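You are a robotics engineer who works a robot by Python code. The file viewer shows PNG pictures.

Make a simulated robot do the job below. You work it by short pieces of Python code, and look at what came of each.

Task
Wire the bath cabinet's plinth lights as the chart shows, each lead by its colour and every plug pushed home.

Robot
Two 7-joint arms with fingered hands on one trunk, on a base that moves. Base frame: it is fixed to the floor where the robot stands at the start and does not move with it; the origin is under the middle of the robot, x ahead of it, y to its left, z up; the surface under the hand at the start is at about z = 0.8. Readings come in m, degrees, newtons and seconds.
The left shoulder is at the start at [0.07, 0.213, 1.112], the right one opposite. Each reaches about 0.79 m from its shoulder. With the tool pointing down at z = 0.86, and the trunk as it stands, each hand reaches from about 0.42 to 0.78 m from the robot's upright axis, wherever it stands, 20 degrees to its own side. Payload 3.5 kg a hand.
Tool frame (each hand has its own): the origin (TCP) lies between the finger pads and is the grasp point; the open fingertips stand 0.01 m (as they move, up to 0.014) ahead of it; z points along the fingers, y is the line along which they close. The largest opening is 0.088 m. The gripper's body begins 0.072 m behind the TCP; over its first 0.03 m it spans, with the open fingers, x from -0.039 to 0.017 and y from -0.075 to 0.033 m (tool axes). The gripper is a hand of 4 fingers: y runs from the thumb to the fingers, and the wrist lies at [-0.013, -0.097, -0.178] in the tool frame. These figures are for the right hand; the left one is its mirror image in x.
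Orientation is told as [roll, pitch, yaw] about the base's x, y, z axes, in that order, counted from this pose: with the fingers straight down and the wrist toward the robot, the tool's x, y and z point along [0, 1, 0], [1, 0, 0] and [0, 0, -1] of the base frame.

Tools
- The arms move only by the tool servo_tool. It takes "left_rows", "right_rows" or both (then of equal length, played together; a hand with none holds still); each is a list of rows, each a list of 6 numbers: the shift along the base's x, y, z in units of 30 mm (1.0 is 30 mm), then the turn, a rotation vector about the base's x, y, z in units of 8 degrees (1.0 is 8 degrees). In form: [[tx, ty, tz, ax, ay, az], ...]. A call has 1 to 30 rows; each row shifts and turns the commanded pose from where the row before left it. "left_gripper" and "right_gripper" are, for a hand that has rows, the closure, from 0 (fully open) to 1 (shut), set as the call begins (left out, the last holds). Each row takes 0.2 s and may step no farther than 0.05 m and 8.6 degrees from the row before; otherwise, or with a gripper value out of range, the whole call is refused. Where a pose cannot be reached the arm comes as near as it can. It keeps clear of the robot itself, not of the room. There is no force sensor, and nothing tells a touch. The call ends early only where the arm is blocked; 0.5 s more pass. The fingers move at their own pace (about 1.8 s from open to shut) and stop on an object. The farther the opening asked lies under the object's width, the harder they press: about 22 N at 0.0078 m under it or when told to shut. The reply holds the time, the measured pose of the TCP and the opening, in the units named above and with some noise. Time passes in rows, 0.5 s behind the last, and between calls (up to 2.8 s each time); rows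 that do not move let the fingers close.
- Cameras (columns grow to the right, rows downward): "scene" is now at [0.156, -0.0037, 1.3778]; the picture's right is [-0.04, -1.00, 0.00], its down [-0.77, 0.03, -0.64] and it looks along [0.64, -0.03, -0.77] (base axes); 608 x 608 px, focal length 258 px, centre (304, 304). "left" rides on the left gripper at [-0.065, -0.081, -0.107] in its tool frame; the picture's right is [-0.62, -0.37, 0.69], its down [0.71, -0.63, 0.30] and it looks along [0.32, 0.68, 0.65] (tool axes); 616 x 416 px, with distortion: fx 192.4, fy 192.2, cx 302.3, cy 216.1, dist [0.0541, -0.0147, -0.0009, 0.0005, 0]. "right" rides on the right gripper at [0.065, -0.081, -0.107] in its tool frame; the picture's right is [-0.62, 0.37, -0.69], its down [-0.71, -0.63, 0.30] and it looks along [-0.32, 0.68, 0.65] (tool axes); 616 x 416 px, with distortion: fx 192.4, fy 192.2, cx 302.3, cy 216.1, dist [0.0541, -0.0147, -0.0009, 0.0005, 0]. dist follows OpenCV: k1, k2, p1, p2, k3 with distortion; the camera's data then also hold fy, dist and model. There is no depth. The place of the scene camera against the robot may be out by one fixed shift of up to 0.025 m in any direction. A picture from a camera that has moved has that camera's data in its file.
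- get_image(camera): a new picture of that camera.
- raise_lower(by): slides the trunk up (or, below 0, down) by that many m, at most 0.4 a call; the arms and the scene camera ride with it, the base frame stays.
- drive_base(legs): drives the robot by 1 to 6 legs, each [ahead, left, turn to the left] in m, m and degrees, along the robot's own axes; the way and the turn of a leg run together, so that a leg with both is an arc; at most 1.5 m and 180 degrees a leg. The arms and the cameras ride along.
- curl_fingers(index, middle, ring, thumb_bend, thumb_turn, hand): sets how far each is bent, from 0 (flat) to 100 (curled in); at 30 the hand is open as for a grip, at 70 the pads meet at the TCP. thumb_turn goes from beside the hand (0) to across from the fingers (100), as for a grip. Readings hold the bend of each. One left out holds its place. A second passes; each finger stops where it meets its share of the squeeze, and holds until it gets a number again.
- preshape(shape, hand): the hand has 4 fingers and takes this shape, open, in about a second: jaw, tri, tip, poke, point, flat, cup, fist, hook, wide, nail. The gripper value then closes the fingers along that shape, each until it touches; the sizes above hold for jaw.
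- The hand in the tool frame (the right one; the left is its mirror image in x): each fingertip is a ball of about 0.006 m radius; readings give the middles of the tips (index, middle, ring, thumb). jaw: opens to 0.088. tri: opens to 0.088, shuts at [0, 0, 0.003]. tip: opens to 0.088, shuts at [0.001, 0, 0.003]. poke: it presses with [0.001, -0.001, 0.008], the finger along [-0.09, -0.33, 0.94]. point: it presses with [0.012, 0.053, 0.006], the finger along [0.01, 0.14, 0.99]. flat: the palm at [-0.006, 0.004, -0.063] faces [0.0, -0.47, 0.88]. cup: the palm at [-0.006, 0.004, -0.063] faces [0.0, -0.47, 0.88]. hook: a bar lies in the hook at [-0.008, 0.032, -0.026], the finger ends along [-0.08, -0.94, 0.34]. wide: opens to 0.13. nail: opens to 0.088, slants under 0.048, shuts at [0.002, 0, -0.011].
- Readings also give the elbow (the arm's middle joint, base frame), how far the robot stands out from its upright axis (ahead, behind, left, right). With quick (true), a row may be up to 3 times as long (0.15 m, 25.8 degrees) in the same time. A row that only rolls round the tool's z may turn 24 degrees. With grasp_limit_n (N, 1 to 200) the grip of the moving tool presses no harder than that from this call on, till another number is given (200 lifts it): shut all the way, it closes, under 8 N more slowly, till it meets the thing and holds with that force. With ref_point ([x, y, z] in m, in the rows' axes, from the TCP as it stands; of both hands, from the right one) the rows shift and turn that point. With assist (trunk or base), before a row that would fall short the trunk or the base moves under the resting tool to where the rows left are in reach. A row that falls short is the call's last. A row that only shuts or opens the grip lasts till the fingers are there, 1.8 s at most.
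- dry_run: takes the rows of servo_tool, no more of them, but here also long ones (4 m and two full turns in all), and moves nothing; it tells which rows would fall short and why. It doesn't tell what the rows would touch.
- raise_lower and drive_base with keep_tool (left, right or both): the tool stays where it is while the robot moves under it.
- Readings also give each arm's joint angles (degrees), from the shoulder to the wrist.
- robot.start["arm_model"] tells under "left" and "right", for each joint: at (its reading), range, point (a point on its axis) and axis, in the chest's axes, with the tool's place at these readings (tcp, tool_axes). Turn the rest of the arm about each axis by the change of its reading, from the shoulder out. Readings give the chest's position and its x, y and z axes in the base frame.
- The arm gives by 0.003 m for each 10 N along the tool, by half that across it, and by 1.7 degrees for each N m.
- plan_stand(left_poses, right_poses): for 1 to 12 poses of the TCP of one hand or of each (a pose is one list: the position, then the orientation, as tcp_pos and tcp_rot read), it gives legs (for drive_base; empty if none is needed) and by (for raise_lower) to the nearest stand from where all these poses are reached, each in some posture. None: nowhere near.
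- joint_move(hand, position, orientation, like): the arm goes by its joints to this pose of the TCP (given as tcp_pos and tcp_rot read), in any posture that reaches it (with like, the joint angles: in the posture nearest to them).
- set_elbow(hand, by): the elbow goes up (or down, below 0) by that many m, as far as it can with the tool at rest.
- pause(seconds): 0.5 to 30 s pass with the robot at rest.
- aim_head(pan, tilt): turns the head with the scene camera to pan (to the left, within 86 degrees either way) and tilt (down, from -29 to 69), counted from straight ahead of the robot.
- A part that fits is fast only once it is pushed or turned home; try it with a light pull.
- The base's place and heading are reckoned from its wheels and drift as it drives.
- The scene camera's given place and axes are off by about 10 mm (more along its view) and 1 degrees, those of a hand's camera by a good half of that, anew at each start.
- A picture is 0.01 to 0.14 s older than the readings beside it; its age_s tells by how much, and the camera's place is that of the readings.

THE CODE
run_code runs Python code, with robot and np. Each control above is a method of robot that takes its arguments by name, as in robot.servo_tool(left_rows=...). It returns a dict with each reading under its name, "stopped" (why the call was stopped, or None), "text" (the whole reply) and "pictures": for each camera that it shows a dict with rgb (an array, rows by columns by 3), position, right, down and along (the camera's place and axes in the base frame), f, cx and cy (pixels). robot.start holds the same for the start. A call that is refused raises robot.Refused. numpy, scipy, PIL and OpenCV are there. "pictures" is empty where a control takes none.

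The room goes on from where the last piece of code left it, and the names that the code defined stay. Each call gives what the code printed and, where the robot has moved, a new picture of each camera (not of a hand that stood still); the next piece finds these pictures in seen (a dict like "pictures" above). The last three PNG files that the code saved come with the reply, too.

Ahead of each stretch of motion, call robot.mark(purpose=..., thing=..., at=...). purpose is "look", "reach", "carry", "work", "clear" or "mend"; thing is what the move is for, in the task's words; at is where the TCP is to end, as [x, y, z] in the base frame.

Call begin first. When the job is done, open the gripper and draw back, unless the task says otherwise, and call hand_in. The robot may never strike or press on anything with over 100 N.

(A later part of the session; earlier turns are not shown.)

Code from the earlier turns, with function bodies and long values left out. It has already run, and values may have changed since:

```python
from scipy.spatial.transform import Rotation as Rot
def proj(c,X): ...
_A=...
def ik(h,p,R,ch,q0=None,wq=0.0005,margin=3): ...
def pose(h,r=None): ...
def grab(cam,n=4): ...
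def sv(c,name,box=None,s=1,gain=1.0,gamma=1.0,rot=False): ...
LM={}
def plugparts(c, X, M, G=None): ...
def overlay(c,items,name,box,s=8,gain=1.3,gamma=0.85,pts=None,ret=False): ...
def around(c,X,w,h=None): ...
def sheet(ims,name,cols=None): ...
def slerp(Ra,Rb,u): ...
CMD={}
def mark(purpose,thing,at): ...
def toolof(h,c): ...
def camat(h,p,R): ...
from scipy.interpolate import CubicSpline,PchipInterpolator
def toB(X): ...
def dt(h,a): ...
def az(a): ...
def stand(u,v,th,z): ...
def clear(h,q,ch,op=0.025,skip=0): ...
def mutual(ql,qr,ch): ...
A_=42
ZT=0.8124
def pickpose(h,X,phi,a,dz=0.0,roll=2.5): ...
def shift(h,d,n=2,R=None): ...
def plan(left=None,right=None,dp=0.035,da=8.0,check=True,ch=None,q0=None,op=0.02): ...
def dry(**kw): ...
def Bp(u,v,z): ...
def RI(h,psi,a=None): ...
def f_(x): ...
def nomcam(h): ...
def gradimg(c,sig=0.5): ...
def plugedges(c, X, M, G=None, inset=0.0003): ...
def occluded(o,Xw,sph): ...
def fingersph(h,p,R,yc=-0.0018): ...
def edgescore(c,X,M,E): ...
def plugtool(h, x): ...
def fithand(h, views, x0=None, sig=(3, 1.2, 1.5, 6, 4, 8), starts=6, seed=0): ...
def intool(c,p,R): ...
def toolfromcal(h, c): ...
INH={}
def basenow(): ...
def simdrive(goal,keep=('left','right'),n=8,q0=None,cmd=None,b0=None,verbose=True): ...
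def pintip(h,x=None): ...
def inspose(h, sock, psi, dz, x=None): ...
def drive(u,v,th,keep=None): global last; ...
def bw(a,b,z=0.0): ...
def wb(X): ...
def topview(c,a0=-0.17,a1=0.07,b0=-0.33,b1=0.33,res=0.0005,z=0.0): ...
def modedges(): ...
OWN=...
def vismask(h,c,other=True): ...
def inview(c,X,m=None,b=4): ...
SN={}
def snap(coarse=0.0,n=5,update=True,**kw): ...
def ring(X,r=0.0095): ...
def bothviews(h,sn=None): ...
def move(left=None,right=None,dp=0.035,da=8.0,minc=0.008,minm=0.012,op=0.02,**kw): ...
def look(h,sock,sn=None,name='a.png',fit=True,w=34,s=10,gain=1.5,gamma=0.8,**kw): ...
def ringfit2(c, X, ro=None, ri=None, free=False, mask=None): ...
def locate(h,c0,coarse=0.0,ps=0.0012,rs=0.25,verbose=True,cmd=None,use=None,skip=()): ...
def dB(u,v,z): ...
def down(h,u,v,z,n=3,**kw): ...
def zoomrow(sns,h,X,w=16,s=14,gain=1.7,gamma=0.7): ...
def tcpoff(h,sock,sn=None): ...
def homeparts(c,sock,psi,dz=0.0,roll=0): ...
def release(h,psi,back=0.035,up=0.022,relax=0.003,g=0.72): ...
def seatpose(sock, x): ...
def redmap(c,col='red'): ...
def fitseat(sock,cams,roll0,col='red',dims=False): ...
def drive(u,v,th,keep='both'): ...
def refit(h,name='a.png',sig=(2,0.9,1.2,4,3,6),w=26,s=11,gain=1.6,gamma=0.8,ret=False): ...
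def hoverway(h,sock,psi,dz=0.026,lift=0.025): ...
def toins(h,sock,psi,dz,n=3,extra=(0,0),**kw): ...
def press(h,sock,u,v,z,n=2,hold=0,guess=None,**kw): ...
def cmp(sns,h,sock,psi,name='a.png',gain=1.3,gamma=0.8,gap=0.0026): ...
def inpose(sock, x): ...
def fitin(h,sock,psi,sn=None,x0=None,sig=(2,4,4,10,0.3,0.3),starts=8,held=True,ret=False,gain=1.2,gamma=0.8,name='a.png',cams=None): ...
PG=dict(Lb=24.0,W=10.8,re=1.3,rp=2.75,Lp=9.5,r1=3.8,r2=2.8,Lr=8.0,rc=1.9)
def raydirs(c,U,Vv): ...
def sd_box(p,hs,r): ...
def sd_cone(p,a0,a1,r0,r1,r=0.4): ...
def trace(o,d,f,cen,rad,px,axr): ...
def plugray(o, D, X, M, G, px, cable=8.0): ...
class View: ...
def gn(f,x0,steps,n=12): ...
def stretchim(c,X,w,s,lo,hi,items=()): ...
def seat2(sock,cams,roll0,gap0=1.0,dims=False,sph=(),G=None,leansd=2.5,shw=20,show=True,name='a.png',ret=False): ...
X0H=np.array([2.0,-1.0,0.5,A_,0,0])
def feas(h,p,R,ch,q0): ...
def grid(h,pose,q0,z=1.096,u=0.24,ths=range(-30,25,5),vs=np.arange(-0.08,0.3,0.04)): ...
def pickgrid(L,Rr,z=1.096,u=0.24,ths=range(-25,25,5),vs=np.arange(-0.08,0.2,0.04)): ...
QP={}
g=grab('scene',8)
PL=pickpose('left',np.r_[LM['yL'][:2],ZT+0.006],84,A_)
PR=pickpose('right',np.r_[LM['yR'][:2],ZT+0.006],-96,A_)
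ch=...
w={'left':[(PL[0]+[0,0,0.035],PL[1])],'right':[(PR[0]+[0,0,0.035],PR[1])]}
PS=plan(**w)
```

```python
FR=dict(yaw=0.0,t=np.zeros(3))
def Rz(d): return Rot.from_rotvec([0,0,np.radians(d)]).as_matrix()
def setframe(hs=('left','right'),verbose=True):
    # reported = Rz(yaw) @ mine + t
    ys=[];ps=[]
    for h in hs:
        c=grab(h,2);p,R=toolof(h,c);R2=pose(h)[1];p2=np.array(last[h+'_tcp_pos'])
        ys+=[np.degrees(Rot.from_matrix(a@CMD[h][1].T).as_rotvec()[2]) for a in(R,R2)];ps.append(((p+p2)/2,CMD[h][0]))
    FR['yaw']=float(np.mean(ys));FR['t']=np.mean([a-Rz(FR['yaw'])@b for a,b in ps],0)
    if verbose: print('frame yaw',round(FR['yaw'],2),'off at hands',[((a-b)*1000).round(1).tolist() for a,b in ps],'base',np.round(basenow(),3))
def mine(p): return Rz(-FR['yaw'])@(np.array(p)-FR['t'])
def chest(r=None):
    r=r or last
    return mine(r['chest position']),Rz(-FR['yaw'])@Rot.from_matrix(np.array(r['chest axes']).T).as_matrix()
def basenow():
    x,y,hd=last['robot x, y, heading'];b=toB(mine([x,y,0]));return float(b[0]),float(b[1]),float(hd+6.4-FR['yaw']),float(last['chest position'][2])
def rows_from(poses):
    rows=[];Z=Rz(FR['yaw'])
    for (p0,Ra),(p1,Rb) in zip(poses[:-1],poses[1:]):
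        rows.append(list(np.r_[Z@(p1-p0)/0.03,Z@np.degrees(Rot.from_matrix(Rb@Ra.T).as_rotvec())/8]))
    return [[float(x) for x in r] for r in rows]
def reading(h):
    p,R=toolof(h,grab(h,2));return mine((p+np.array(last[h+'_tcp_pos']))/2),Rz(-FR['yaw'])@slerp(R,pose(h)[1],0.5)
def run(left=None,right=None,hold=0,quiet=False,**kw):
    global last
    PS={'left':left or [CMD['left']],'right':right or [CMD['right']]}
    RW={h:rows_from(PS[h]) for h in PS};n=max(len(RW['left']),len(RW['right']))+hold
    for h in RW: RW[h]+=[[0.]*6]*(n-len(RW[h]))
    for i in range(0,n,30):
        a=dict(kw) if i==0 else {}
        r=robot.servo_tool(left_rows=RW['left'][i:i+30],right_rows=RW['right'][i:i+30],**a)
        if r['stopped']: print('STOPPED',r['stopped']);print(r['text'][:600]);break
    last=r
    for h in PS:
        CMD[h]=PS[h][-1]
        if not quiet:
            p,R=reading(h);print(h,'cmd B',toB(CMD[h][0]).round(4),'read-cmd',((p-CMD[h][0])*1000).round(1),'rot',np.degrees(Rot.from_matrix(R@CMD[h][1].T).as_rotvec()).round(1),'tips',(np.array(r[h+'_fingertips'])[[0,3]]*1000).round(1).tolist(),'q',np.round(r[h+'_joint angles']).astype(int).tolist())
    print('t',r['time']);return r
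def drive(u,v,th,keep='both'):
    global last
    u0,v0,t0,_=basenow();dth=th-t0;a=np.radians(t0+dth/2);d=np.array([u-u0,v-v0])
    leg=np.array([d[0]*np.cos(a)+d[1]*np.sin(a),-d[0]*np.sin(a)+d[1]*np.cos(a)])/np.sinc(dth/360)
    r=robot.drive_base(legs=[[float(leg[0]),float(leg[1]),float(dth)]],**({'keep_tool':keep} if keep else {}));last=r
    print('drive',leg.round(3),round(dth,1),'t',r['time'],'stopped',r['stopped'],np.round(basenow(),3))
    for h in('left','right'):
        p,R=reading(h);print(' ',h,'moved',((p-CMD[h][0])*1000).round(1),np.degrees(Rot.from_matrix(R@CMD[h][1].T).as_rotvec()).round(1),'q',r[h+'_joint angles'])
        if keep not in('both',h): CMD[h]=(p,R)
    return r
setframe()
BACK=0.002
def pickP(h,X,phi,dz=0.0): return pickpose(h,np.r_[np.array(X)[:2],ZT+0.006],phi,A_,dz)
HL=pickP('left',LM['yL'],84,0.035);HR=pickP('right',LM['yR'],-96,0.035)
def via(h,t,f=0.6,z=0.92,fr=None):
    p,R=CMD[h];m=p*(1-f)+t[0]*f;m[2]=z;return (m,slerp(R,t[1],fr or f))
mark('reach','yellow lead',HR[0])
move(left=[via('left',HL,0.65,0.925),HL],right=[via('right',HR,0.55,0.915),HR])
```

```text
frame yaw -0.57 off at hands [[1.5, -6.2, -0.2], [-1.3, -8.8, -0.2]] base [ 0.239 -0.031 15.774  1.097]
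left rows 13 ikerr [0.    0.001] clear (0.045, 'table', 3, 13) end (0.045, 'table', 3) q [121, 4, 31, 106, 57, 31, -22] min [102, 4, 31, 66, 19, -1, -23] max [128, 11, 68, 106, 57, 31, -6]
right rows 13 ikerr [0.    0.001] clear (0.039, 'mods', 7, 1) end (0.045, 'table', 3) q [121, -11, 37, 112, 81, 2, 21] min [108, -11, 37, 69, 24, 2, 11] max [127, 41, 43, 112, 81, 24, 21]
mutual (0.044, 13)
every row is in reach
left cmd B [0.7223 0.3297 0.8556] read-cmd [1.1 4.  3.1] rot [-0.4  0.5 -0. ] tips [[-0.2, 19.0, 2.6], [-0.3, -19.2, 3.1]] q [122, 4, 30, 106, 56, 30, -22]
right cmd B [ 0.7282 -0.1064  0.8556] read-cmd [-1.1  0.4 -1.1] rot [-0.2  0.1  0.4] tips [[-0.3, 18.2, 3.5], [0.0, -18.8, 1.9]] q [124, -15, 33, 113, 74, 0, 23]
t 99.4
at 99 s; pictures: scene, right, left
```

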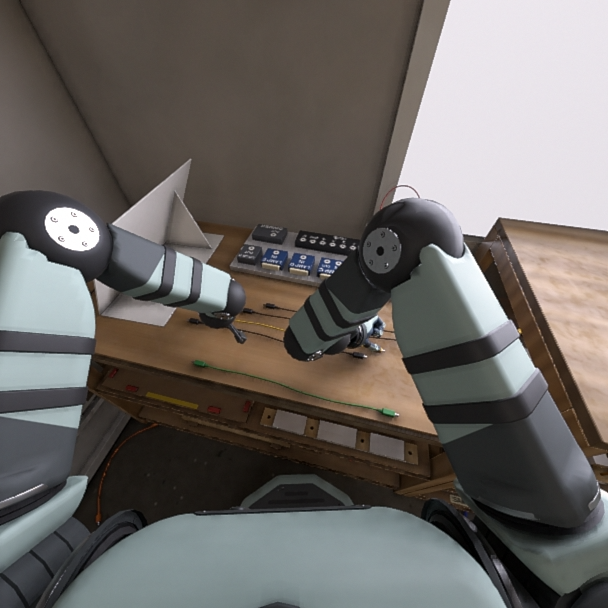

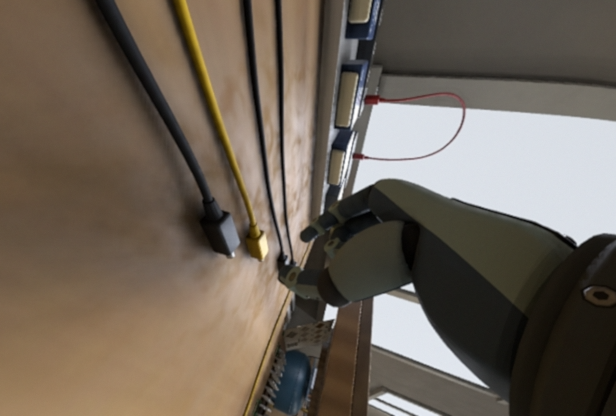

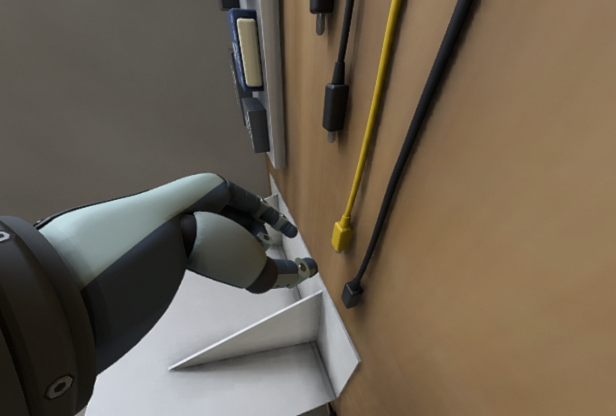

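```python
ZP=ZT+0.006
def flatM(a): d=az(a);return np.array([d,np.cross([0,0,1.],d),[0,0,1.]]).T
def seeplug2(c,X0,a0,zsd=1.0,sph=(),z0=None,roll=False,verbose=True):
    X0=np.r_[np.array(X0,float)[:2],z0 or ZP];x=np.array([0,0,0,a0,0.75,0.]);ray=(X0-c['position']);ray=ray/-ray[2]
    def un(x): return X0+np.r_[x[:2],0]/1000-ray*x[2]/1000,flatM(x[3])@Rot.from_euler('X',x[5],degrees=True).as_matrix()
    for pad,sg in((7,1.6),(3,None)):
        X,M=un(x);pts=np.array([X+M@[i,j,k] for i,w in((-0.013,.0065),(0.013,.0065),(0.021,.003),(-0.022,.003)) for j in(-w,w) for k in(-w,w)]);v=View(c,pts,pad,sph)
        f=lambda x:np.r_[v.model(*un(x),PG,None,(0,0),sg or abs(x[4])),x[2]/zsd*6,(x[4]-0.75)*30,x[5]/(8 if roll else 0.1)]
        x,r,sd=gn(f,x,[0.2,0.2,0.3,0.7,0.05,1.0 if roll else 0.01])
    X,M=un(x)
    if verbose: print('plug B',toB(X).round(4),'moved',x[:3].round(1),'az',x[3].round(1),'sd',sd[:4].round(2),'roll',x[5].round(0),'cost/px',round(r@r/v.w.sum(),2))
    return X,x[3],v
def coarse(c,X0,a0,rng=0.008):
    best=(-1,);M=flatM(a0)
    for dx in np.arange(-rng,rng+1e-6,0.001):
        for dy in np.arange(-rng,rng+1e-6,0.001):
            X=np.r_[X0[0]+dx,X0[1]+dy,ZP]
            if best[0]<0: E=plugedges(c,X,M)
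            s=edgescore(c,X,M,E)
            if s>best[0]: best=(s,X)
    return best[1]
def camnow(h,n=6,pose_=None):
    g=grab(h,n);c=camat(h,*(pose_ or CMD[h]));c['rgb']=g['rgb'];c.pop('_g',None);return c
print(last['chest position'],last['left_tcp_pos'],last['right_tcp_pos'],[toolof(h,grab(h,4))[0].round(4) for h in('left','right')],[CMD[h][0] for h in CMD])
ims=[];SEE={}
for h,ks in(('left',(('yL',84),('aL',84),('bL',84))),('right',(('yR',-96),('aR',-96)))):
    c=camnow(h)
    for k,a in ks:
        X=coarse(c,LM[k],a);print(h,k,(toB(X-LM[k])*1000).round(1),end=' ');X,a_,v=seeplug2(c,X,a,zsd=5);ims+=v.show(gain=1.8);SEE[k]=(X,a_)
sheet(ims,'a.png',4)
```

```text
[0.238, -0.0568, 1.0963] [0.7606, 0.2445, 0.8594] [0.7112, -0.1926, 0.8541] [array([0.7602, 0.2465, 0.8577]), array([ 0.711 , -0.1908,  0.8546])] [array([0.7545, 0.2471, 0.8556]), array([ 0.7118, -0.1869,  0.8556])]
left yL [-3.2 -7.4  0.6] plug B [0.7156 0.324  0.8202] moved [-1.   1.1  1.8] az 87.2 sd [0.05 0.05 0.18 0.15] roll 0.0 cost/px 2.47
left aL [-2.1 -8.3  0.6] plug B [0.6896 0.3686 0.8175] moved [-0.6 -1.5 -0.9] az 85.6 sd [0.04 0.08 0.2  0.15] roll -0.0 cost/px 1.35
left bL [-5.5 -4.6  0.6] plug B [0.7514 0.2437 0.8201] moved [-1.  -0.2  1.7] az 86.8 sd [0.03 0.03 0.08 0.11] roll -0.0 cost/px 2.13
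right yR [ 1.2 -1.9  0.6] plug B [ 0.7258 -0.1059  0.8211] moved [-0.2  1.5  2.7] az -98.0 sd [0.03 0.04 0.15 0.1 ] roll 0.0 cost/px 3.55
right aR [ 2.2 -1.8  0.6] plug B [ 0.6972 -0.0625  0.8235] moved [0.2 1.5 5.1] az -98.5 sd [0.02 0.03 0.09 0.06] roll -0.0 cost/px 3.66
at 99 s; pictures: a.png
```

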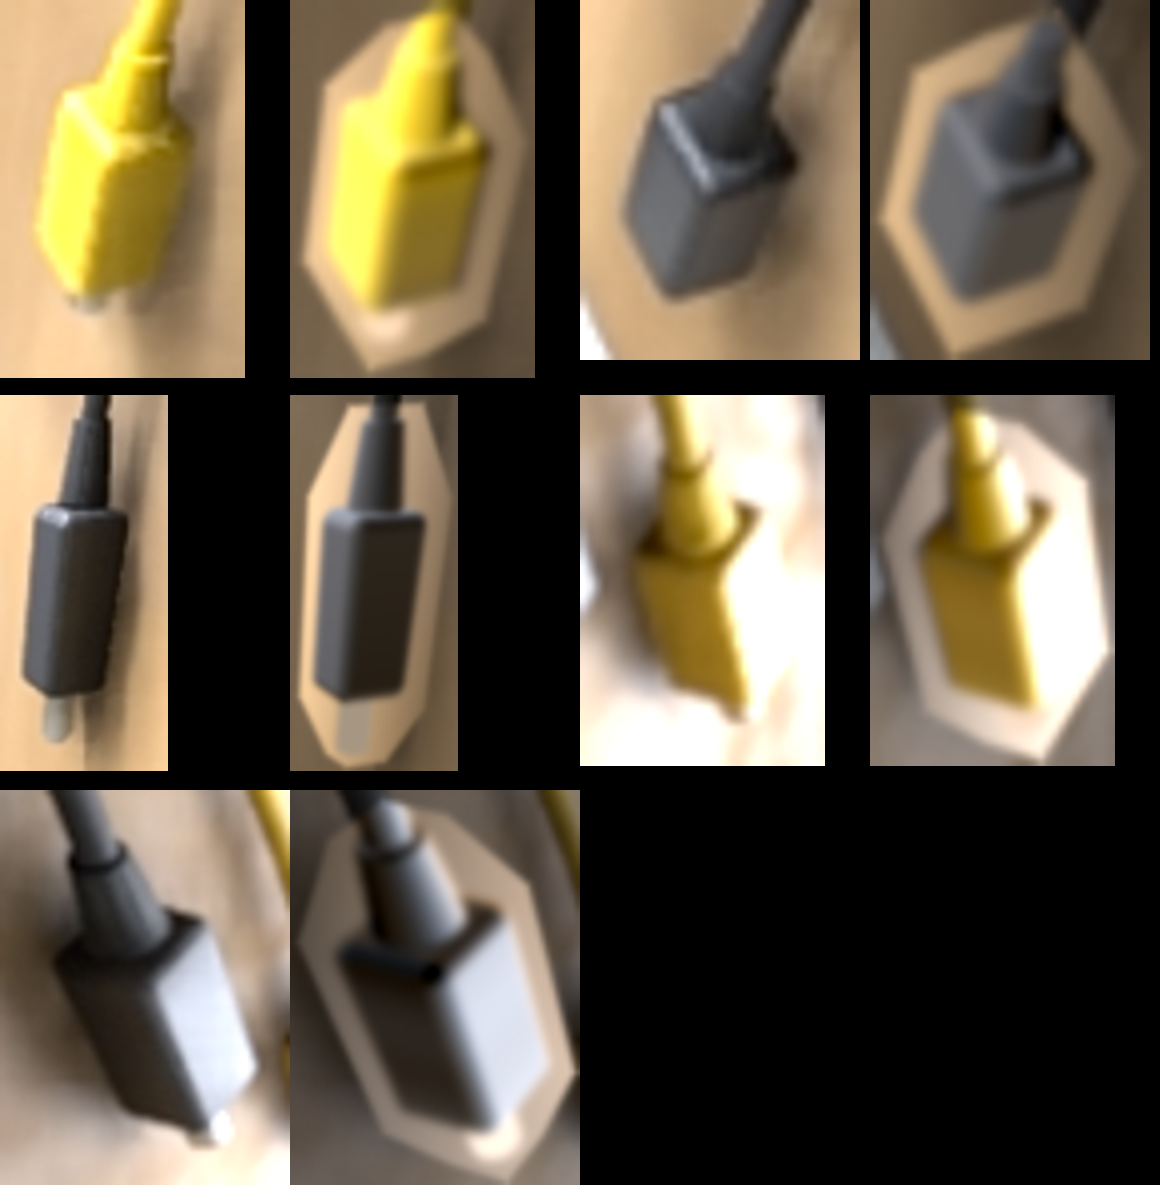

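```python
def seepair(kl,kr,al=84,ar=-96,name='a.png'):
    ims=[];out={}
    for h,k,a in(('left',kl,al),('right',kr,ar)):
        if k is None: continue
        p,R=reading(h);CMD[h]=(p,slerp(CMD[h][1],R,0.5));c=camnow(h)
        X=coarse(c,LM[k],a);X,a_,v=seeplug2(c,X,a,zsd=0.05);ims+=v.show(gain=1.5);out[h]=(X,a_);LM[k]=X
    sheet(ims,name,4);return out
def descend(o,dz=-0.0006,n=4):
    PS={}
    for h,(X,a) in o.items():
        pt,Rt=pickP(h,X,a,dz);p,R=CMD[h];d=pt-p;ps=[(p,R)]
        for t in[.3,.62,.87,1]:
            k=min(1,t*1.6);ps.append((p+np.array([d[0],d[1],0])*k+[0,0,d[2]*t],slerp(R,Rt,k)))
        PS[h]=ps;print(h,'go',(toB(d)*1000).round(1))
    return PS
o=seepair('yL','yR');PS=descend(o)
if dry(**PS):
    mark('reach','yellow lead',PS['right'][-1][0]);run(**PS)
    ims=[]
    for h in o:
        c=camnow(h,pose_=reading(h));ims.append(overlay(c,[plugparts(c,o[h][0],flatM(o[h][1]))],'',around(c,o[h][0],40),7,gain=1.6,ret=True))
    sheet(ims,'b.png')
```

```text
plug B [0.7225 0.3366 0.8184] moved [-0.5  2.8  0. ] az 88.1 sd [0.05 0.06 0.01 0.15] roll -0.0 cost/px 2.41
plug B [ 0.7267 -0.1084  0.8184] moved [-0.4  2.1  0. ] az -97.6 sd [0.03 0.04 0.01 0.1 ] roll 0.0 cost/px 3.41
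left go [ -0.2  -1.2 -38.7]
right go [ -0.4   1.7 -34.5]
every row is in reach
left cmd B [0.7227 0.3326 0.82  ] read-cmd [-1.2 -3.4  0.5] rot [0.2 0.1 0. ] tips [[-0.2, 19.0, 2.6], [2.8, -18.7, 1.7]] q [114, 0, 30, 100, 61, 31, -16]
right cmd B [ 0.7267 -0.1044  0.82  ] read-cmd [2.2 0.3 2.6] rot [-0.2  0.2  0.1] tips [[-0.3, 18.2, 3.5], [0.0, -18.8, 1.9]] q [117, -17, 30, 108, 74, 0, 24]
t 100.7
at 101 s; pictures: scene, right, left, a.png, b.png
```

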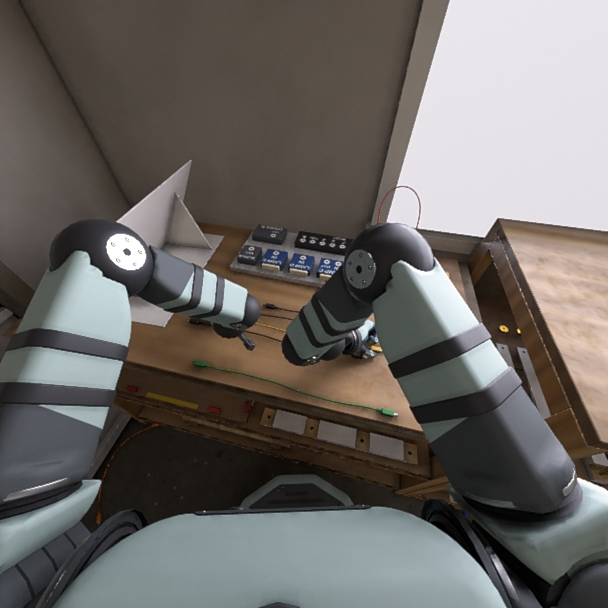

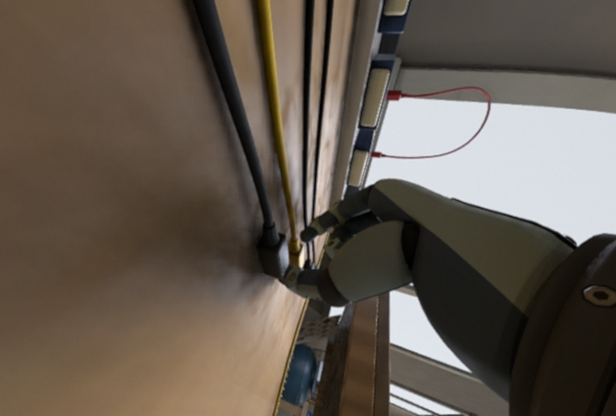

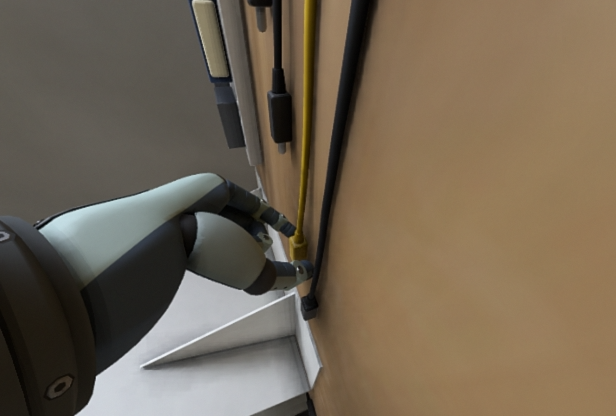

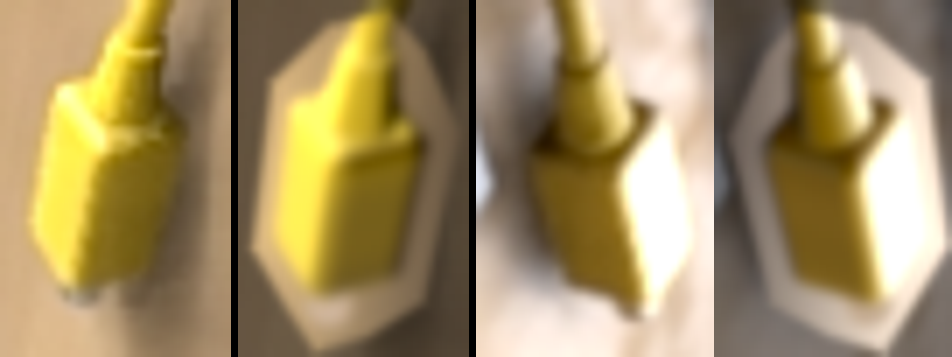

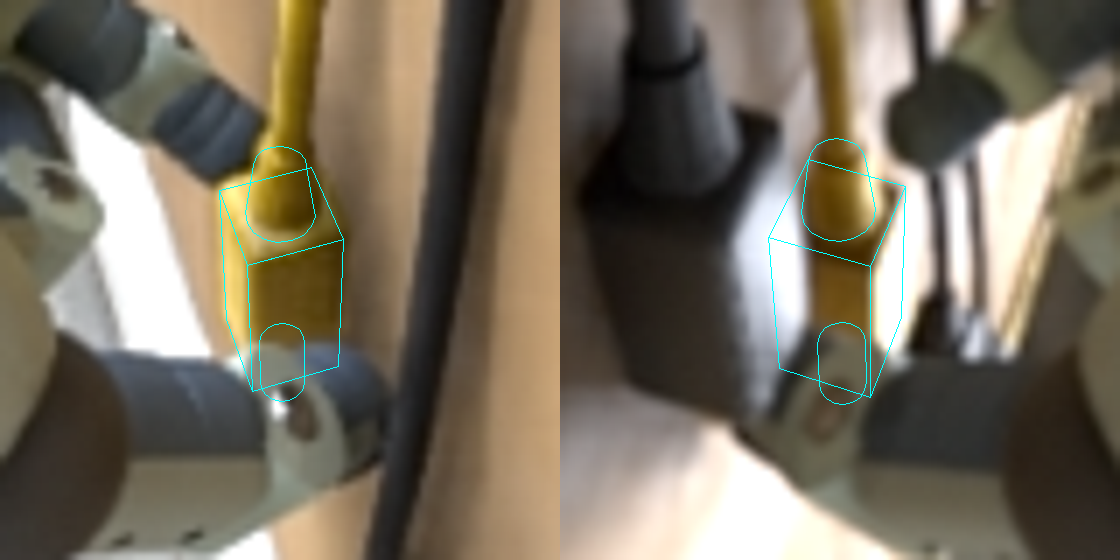

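```python
r=run(left=shift('left',[0,0,0.0008],1),right=shift('right',[0,0,-0.0016],1),hold=3,left_gripper=1.0,right_gripper=1.0,grasp_limit_n=10)
print(r['left_width'],r['right_width'])
def inhand_own(h,x0=None,c=None,sig=(2.5,1.0,1.5,3,3,6),gain=1.6):
    c=c or camnow(h);v=intool(c,*CMD[h]);x,sc=fithand(h,[v],x0=X0H if x0 is None else x0,sig=sig,starts=4);X,M=plugtool(h,x);print(h,x.round(1),round(sc))
    return x,overlay(v,[plugparts(v,X,M)],'',around(v,X,30),9,gain=gain,ret=True)
ims=[]
for h in('left','right'): INH[h],im=inhand_own(h);ims.append(im)
sheet(ims,'a.png')
```

```text
left cmd B [0.7227 0.3326 0.8208] read-cmd [ 1.9 -3.5  0.5] rot [ 0.3 -0.5 -0.1] tips [[0.8, 11.2, 4.8], [1.9, -9.9, 3.9]] q [114, 0, 30, 100, 61, 31, -16]
right cmd B [ 0.7267 -0.1044  0.8184] read-cmd [ 2.4 -0.4  2.4] rot [-0.2  0.2  0.1] tips [[0.0, 9.8, 3.7], [-1.1, -13.5, 3.8]] q [117, -17, 30, 108, 74, 0, 24]
t 102.0
0.0001 0.0057
left [-2.9 -0.9 -0.9 40.8 -0.2  1.8] -217
right [ 2.  -0.6 -1.6 35.2 -1.2 -9. ] -246
at 102 s; pictures: scene, right, left, a.png
```

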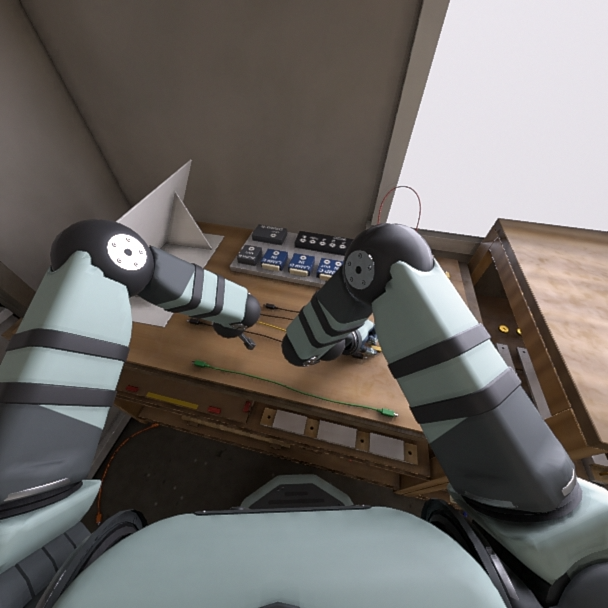

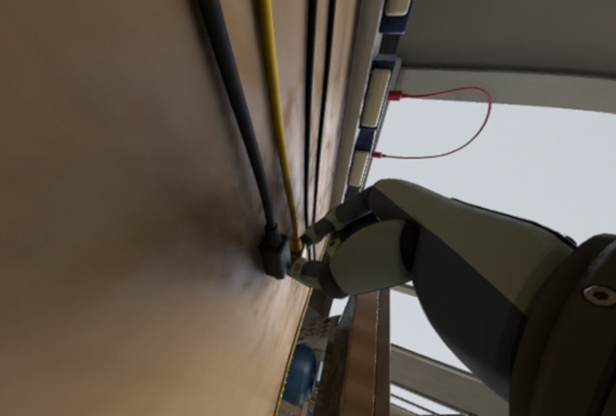

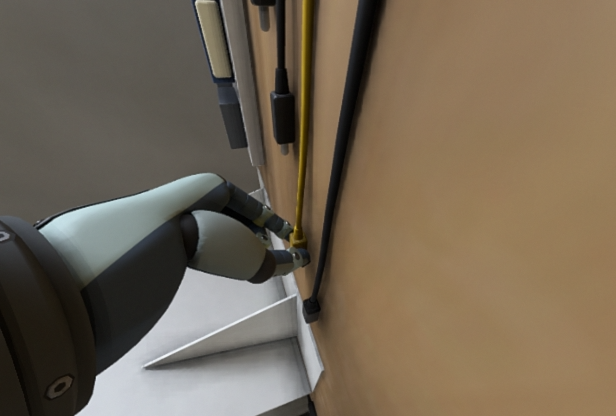

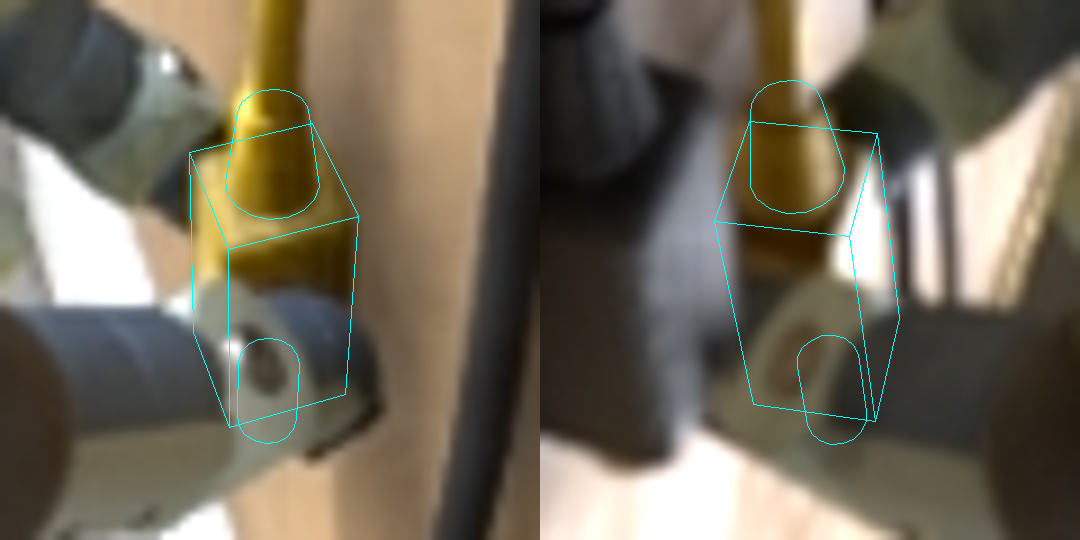

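```python
INH['right']=np.array([2.0,-1.0,-1.0,41,0,0.]);INH['left']=np.array([-2.5,-0.9,-0.5,41.5,0,0.])
def liftto(h,fin,zv=0.94,inw=None):
    p,R=CMD[h];inw=az(-96.4 if h=='left' else 83.6) if inw is None else inw
    a=p+(fin[0]-p)*0.2;a[2]=p[2]+0.06;b=p+(fin[0]-p)*0.72;b[2]=max(zv,fin[0][2])
    return [(p+[0,0,0.02]+inw*0.004,R),(a,slerp(R,fin[1],0.33)),(b,slerp(R,fin[1],0.85)),fin]
def sepn(PS): 
    d=[np.linalg.norm(a[0]-b[0]) for a,b in zip(PS['left'],PS['right'])];print('sep',np.round(d,3))
fr=inspose('right','DOORL',40,0.024);fl=(Bp(0.915,-0.05,0.925),RI('left',-72))
w=dict(left=liftto('left',fl),right=liftto('right',fr));PS=plan(**w);sepn(PS);dry(**PS)
for h in PS: print([ (toB(p).round(3).tolist(),round(float(np.degrees(np.arcsin(-(R@dt(h,42))[2]))))) for p,R in PS[h][::2]])
c=camat('left',*fl);print(toB(c['position']),proj(c,LM['DOORL']),proj(c,fl[0]));c=camat('right',*fr);print(toB(c['position']),proj(c,fl[0]),proj(c,LM['DOORL']))
```

```text
left rows 16 ikerr [0.    0.001] clear (0.028, 'table', 3, 1) end (0.06, 'mods', 7) q [97, -10, 65, 50, 21, 3, 0] min [97, -10, 30, 50, 21, 3, -18] max [123, 16, 65, 102, 61, 31, 0]
right rows 16 ikerr [0.    0.001] clear (0.025, 'table', 3, 1) end (0.04, 'mods', 7) q [124, 42, 22, 91, 21, 29, 35] min [117, -17, 22, 91, 21, -1, 24] max [139, 42, 33, 119, 75, 30, 41]
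mutual (0.029, 1)
sep [0.437 0.43  0.416 0.406 0.397 0.386 0.37  0.352 0.332 0.31  0.287 0.263 0.241 0.221 0.205 0.191 0.184]
every row is in reach
[([0.723, 0.333, 0.821], 0), ([0.73, 0.311, 0.859], 6), ([0.747, 0.28, 0.872], 20), ([0.769, 0.24, 0.888], 35), ([0.796, 0.187, 0.91], 49), ([0.826, 0.127, 0.93], 63), ([0.858, 0.063, 0.94], 76), ([0.891, -0.002, 0.935], 85), ([0.915, -0.05, 0.925], 90)]
[([0.727, -0.104, 0.818], 0), ([0.735, -0.105, 0.857], 5), ([0.756, -0.116, 0.868], 18), ([0.78, -0.129, 0.88], 31), ([0.81, -0.144, 0.901], 44), ([0.843, -0.159, 0.922], 57), ([0.883, -0.177, 0.937], 70), ([0.936, -0.202, 0.932], 83), ([0.98, -0.222, 0.907], 89)]
[ 0.8217 -0.0482  1.0436] [427.4749 234.4226] [295.571  246.8599]
[ 0.9015 -0.1818  1.0246] [ 9756.389  -8300.6829] [298.9218 287.0716]
at 102 s; pictures: scene
```

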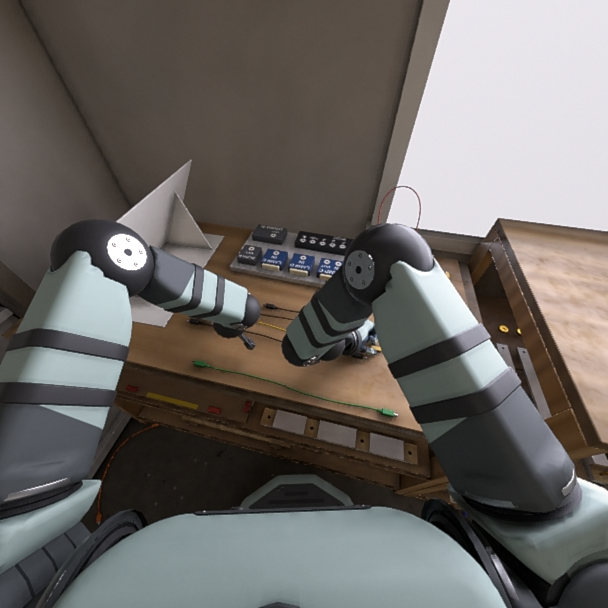

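```python
from scipy.special import ellipk,ellipe
_T=np.linspace(0,120,121);_m=np.sin(np.radians(_T)/2)**2;_SEP=0.40*(2*ellipe(_m)/ellipk(_m)-1)+0.040*np.cos(np.radians(_T))
def liftpair(fl,fr,zv=0.94,n=80):
    D={};s=np.linspace(0,1,n)
    for h,fin in(('left',fl),('right',fr)):
        p=CMD[h][0];hx=PchipInterpolator([0,.1,.3,.72,1],[0,.004,.14,.76,1])(s);z=PchipInterpolator([0,.1,.3,.72,1],[p[2],p[2]+.024,p[2]+.07,max(zv,fin[0][2]),fin[0][2]])(s)
        D[h]=np.c_[p[:2]+np.outer(hx,fin[0][:2]-p[:2]),z]
    sep=np.linalg.norm(D['left']-D['right'],axis=1);th=np.interp(-(sep-sep[0]+_SEP[0]),-_SEP,_T);th=np.maximum.accumulate(np.minimum(th,np.interp(s,[0,.06,.3,1],[0,0,40,400])));f=th/th[-1];f=0.85*f+0.15*s*np.clip(s*8,0,1)
    return {h:tuple((D[h][i],slerp(CMD[h][1],fin[1],f[i])) for i in range(n)) for h,fin in(('left',fl),('right',fr))}
w=liftpair(fl,fr);PS=plan(**w);sepn(PS)
for h in PS: print([round(float(np.degrees(np.arcsin(-(R@dt(h,42))[2])))) for p,R in PS[h]],[round(float(p[2]),3) for p,R in PS[h]])
mark('carry','yellow lead to DOORL',fr[0])
if move(**w):
    sn=snap(0.007);x=look('right','DOORL')
```

```text
left rows 17 ikerr [0.    0.001] clear (0.026, 'table', 3, 1) end (0.06, 'mods', 7) q [98, -10, 64, 50, 20, 3, 1] min [98, -10, 30, 50, 20, 3, -22] max [126, 20, 64, 105, 60, 31, 1]
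right rows 17 ikerr [0.    0.001] clear (0.023, 'table', 3, 1) end (0.04, 'mods', 7) q [124, 43, 23, 91, 21, 29, 35] min [117, -17, 22, 91, 21, 0, 25] max [138, 43, 34, 122, 74, 29, 45]
mutual (0.035, 0)
sep [0.437 0.437 0.435 0.428 0.417 0.403 0.385 0.363 0.34  0.319 0.298 0.278 0.259 0.241 0.223 0.207 0.192 0.184]
code114:11: RuntimeWarning: invalid value encountered in arcsin
  for h in PS: print([round(float(np.degrees(np.arcsin(-(R@dt(h,42))[2])))) for p,R in PS[h]],[round(float(p[2]),3) for p,R in PS[h]])
Traceback (most recent call last):
  File "code114", line 11, in <module>
    for h in PS: print([round(float(np.degrees(np.arcsin(-(R@dt(h,42))[2])))) for p,R in PS[h]],[round(float(p[2]),3) for p,R in PS[h]])
                        ~~~~~^^^^^^^^^^^^^^^^^^^^^^^^^^^^^^^^^^^^^^^^^^^^^^^^
ValueError: cannot convert float NaN to integer
at 102 s; pictures: none, as the robot has not moved
```

```python
for h in PS: print([round(float(np.degrees(np.arcsin(np.clip(-(R@dt(h,42))[2],-1,1))))) for p,R in PS[h]],[round(float(p[2]),3) for p,R in PS[h]])
mark('carry','yellow lead to DOORL',fr[0])
if move(**w):
    sn=snap(0.007);x=look('right','DOORL')
```

```text
[0, 1, 8, 15, 22, 29, 35, 42, 48, 54, 59, 64, 69, 74, 79, 83, 88, 90] [0.821, 0.836, 0.85, 0.862, 0.874, 0.886, 0.896, 0.906, 0.914, 0.921, 0.927, 0.932, 0.937, 0.94, 0.94, 0.937, 0.931, 0.925]
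[0, 1, 6, 12, 18, 24, 29, 35, 41, 47, 53, 59, 65, 71, 77, 83, 88, 89] [0.818, 0.834, 0.845, 0.856, 0.865, 0.876, 0.886, 0.895, 0.903, 0.911, 0.919, 0.926, 0.932, 0.938, 0.94, 0.935, 0.919, 0.907]
left rows 17 ikerr [0.    0.001] clear (0.026, 'table', 3, 1) end (0.06, 'mods', 7) q [98, -10, 64, 50, 20, 3, 1] min [98, -10, 30, 50, 20, 3, -22] max [126, 20, 64, 105, 60, 31, 1]
right rows 17 ikerr [0.    0.001] clear (0.023, 'table', 3, 1) end (0.04, 'mods', 7) q [124, 43, 23, 91, 21, 29, 35] min [117, -17, 22, 91, 21, 0, 25] max [138, 43, 34, 122, 74, 29, 45]
mutual (0.035, 0)
every row is in reach
left cmd B [ 0.915 -0.05   0.925] read-cmd [-0.3 -5.5 -2.7] rot [0.  0.1 0.1] tips [[-1.0, 8.6, 4.0], [1.1, -11.1, 3.6]] q [99, -10, 63, 52, 20, 4, 3]
right cmd B [ 0.9796 -0.2217  0.9075] read-cmd [3.1 1.3 2.8] rot [-0.  -0.3 -0.1] tips [[1.1, 8.2, 2.7], [-0.7, -11.6, 2.4]] q [125, 43, 23, 92, 22, 30, 35]
t 106.9
left loc d [ 0.  -5.6 -2.3] [0.08 0.06 0.24] sd [0.23 0.28 0.39] rings A DOORL DIMMER h1 L rms 0.05
right loc d [3.7 2.2 1.6] [ 0.11 -0.2   0.07] sd [0.42 0.24 1.31] rings A h1 L rms 0.14
prior [ 2. -1. -1. 41.  0.  0.] tip-socket (u,v,z) mm [ 3.5   2.71 25.62] lean deg [0.2 0.1]
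fit [ 1.8 -1.1  1.2 43.7 -1.2 -1.9] tip-socket (u,v,z) mm [ 5.59  5.3  25.97] lean deg [1.5 2.8]
at 107 s; pictures: scene, right, left, a.png
```

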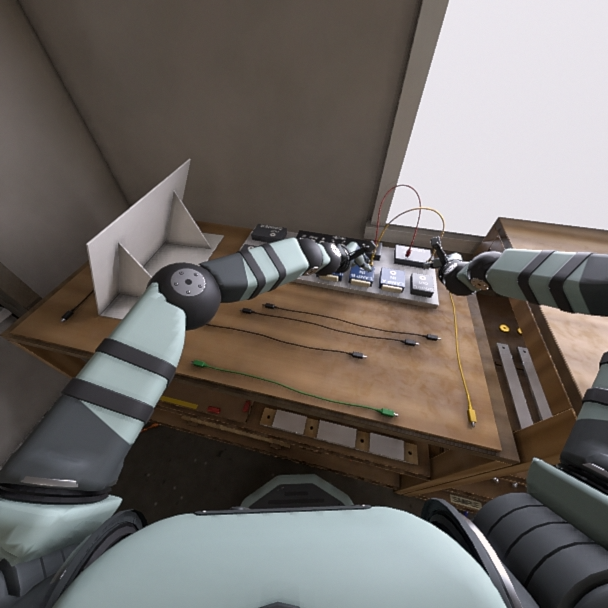

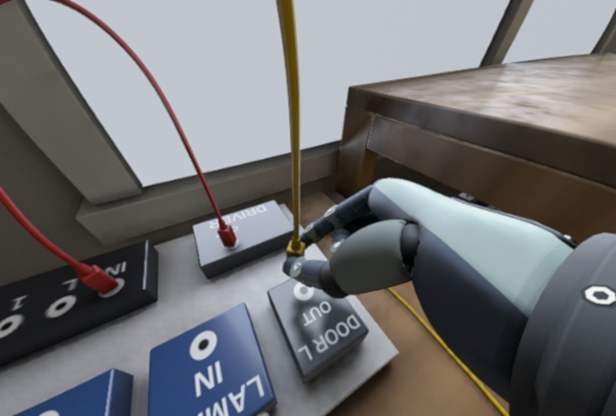

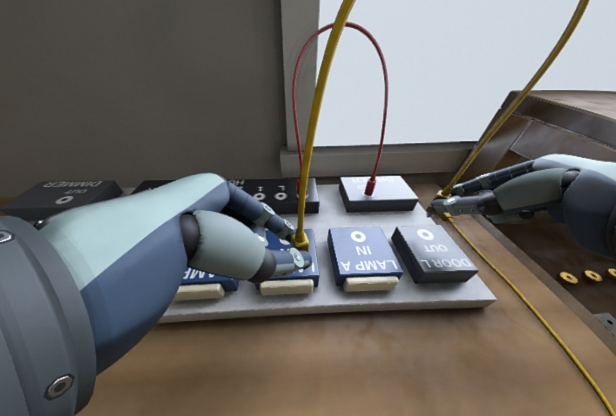

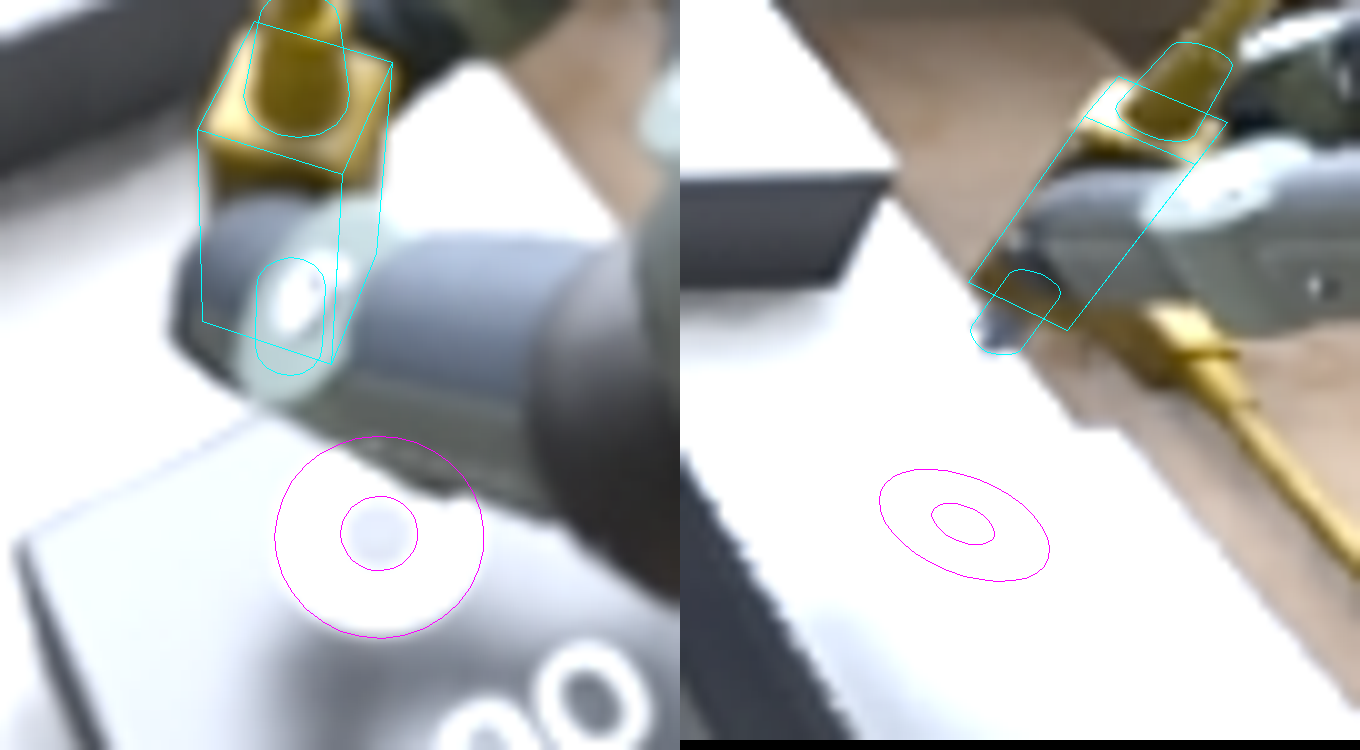

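```python
sn=snap(0.002,n=8);x=look('right','DOORL',gain=1.0,gamma=0.8)
print(OWN)
```

```text
left loc d [ 0.  -0.1 -0.1] [ 0.01 -0.01  0.01] sd [0.22 0.26 0.37] rings A DOORL DIMMER h1 L rms 0.04
right loc d [-0.  0.  0.] [-0.04 -0.06  0.  ] sd [0.3  0.19 0.85] rings A h1 L rms 0.14
prior [ 2. -1. -1. 41.  0.  0.] tip-socket (u,v,z) mm [ 3.49  2.74 25.63] lean deg [0.3 0.1]
fit [ 2.2 -0.6  1.2 43.5 -1.2  0.6] tip-socket (u,v,z) mm [ 5.89  4.94 25.5 ] lean deg [1.4 2.6]
{'left': [(0, 208), (58, 218), (130, 188), (215, 170), (238, 182), (290, 220), (310, 232), (317, 268), (308, 272), (287, 280), (262, 291), (185, 280), (150, 335), (100, 385), (98, 416), (0, 416)], 'right': [(616, 230), (560, 234), (470, 198), (385, 176), (366, 184), (303, 228), (286, 240), (280, 270), (292, 281), (314, 291), (338, 300), (416, 286), (455, 342), (508, 385), (508, 416), (616, 416)]}
at 107 s; pictures: a.png
```

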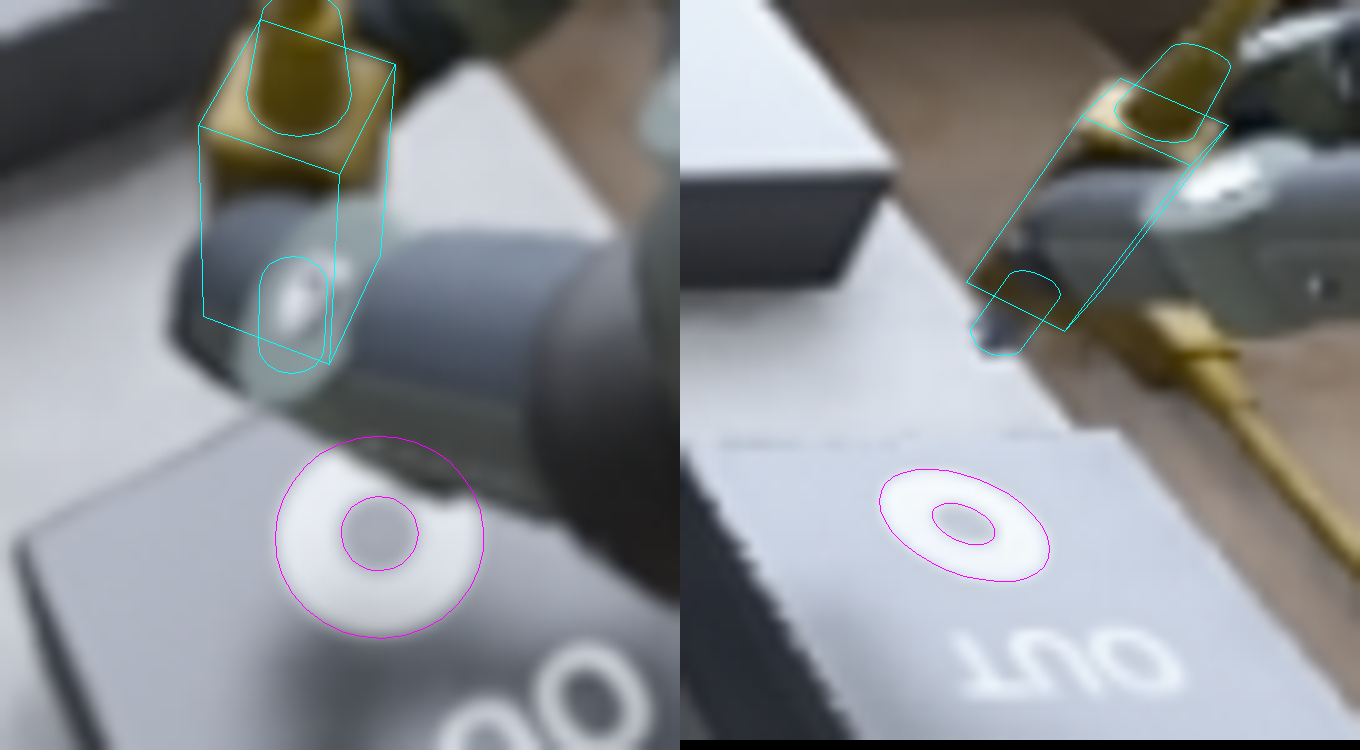

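```python
INH['right']=x
mark('work','yellow plug into DOORL',inspose('right','DOORL',40,-0.008)[0])
toins('right','DOORL',40,0.0035,grasp_limit_n=200,hold=1)
sn=snap(0.003,n=8);x=look('right','DOORL',gain=1.0,gamma=0.8,w=26,s=13)
```

```text
left cmd B [ 0.9157 -0.0556  0.9226] read-cmd [-0.9  1.4  1.6] rot [-0.1 -0.1 -0.1] tips [[-3.8, 9.5, 5.3], [1.4, -10.4, 2.0]] q [99, -9, 63, 53, 20, 4, 3]
right cmd B [ 0.9778 -0.2227  0.8873] read-cmd [-2.4 -3.   0.8] rot [ 0.2  0.4 -0.1] tips [[1.1, 8.3, 3.0], [-0.9, -10.9, 1.4]] q [123, 42, 22, 91, 23, 30, 34]
t 108.8
left loc d [-0.2  1.6  0.7] [ 0.04 -0.09  0.08] sd [0.38 0.46 0.66] rings A DIMMER h1 L rms 0.03
right loc d [-1.  -1.  -0.3] [-0.   -0.02 -0.1 ] sd [0.4  0.16 0.88] rings A L rms 0.01
prior [ 2.2 -0.6  1.2 43.5 -1.2  0.6] tip-socket (u,v,z) mm [-0.89 -1.11  3.18] lean deg [0. 0.]
fit [ 3.  -0.3  1.1 43.4 -2.1 -1.3] tip-socket (u,v,z) mm [-1.08 -1.21  2.43] lean deg [-0.7  0.6]
at 109 s; pictures: scene, right, a.png
```

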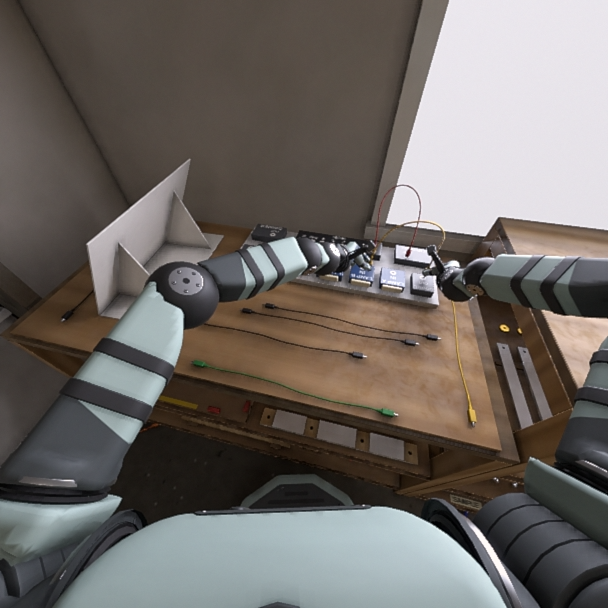

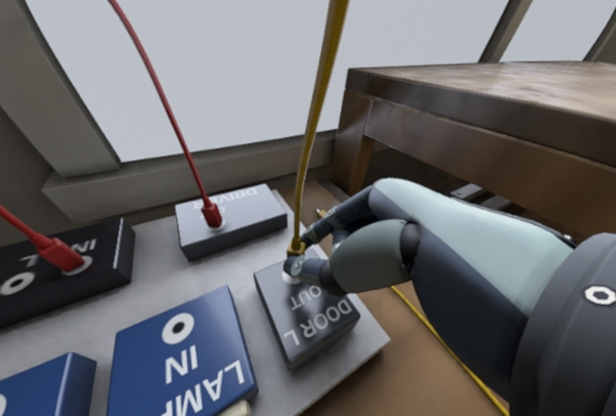

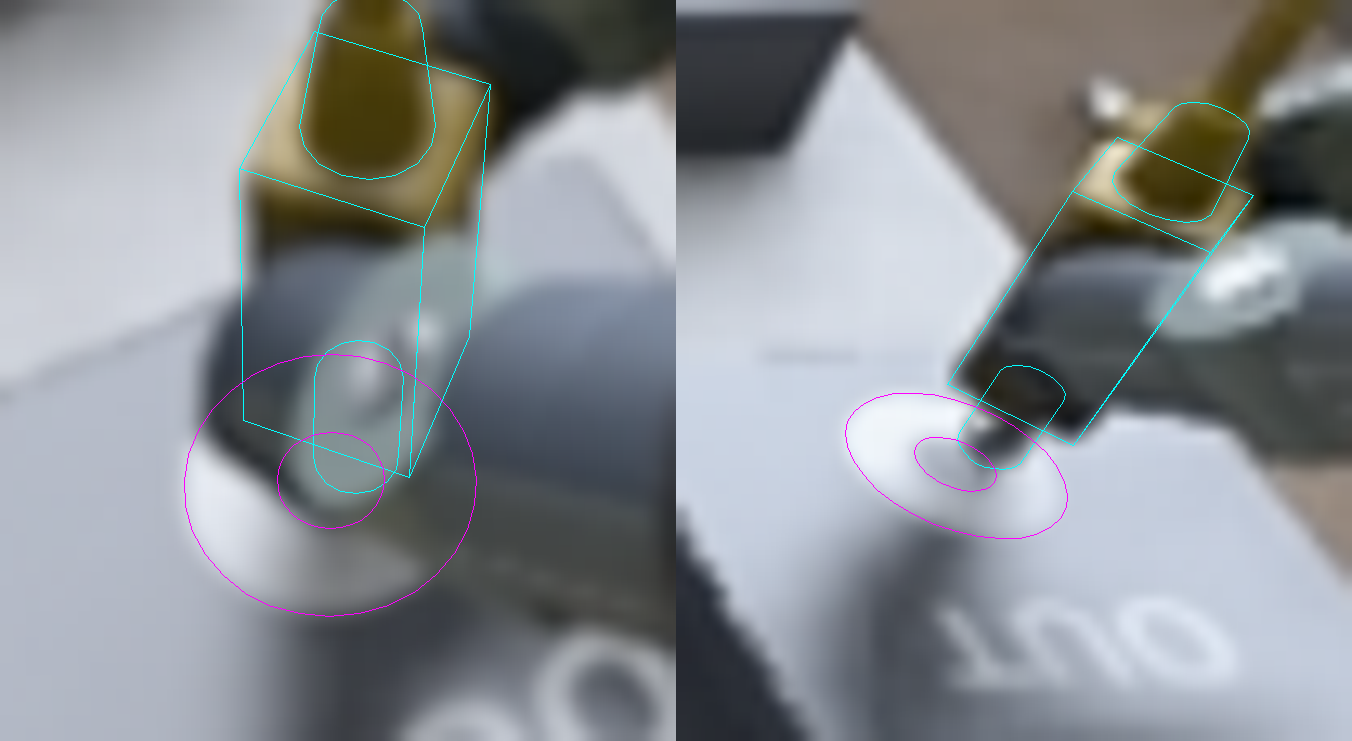

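```python
INH['right']=(INH['right']+x)/2
xl,im=inhand_own('left',INH['left'],SN['left']['c'],sig=(2.5,1.0,1.5,4,4,12),gain=1.1);im.save('a.png')
print(last['left_fingertips'],last['left_bend'])
```

```text
left [-1.2 -1.4  0.7 43.9  4.6 11.5] -286
[[-0.0038, 0.0095, 0.0053], [0.0067, -0.0026, -0.0494], [0.0212, -0.0039, -0.0551], [0.0014, -0.0104, 0.002]] [65.0, 100.0, 100.0, 67.0, 100.0]
at 109 s; pictures: a.png
```

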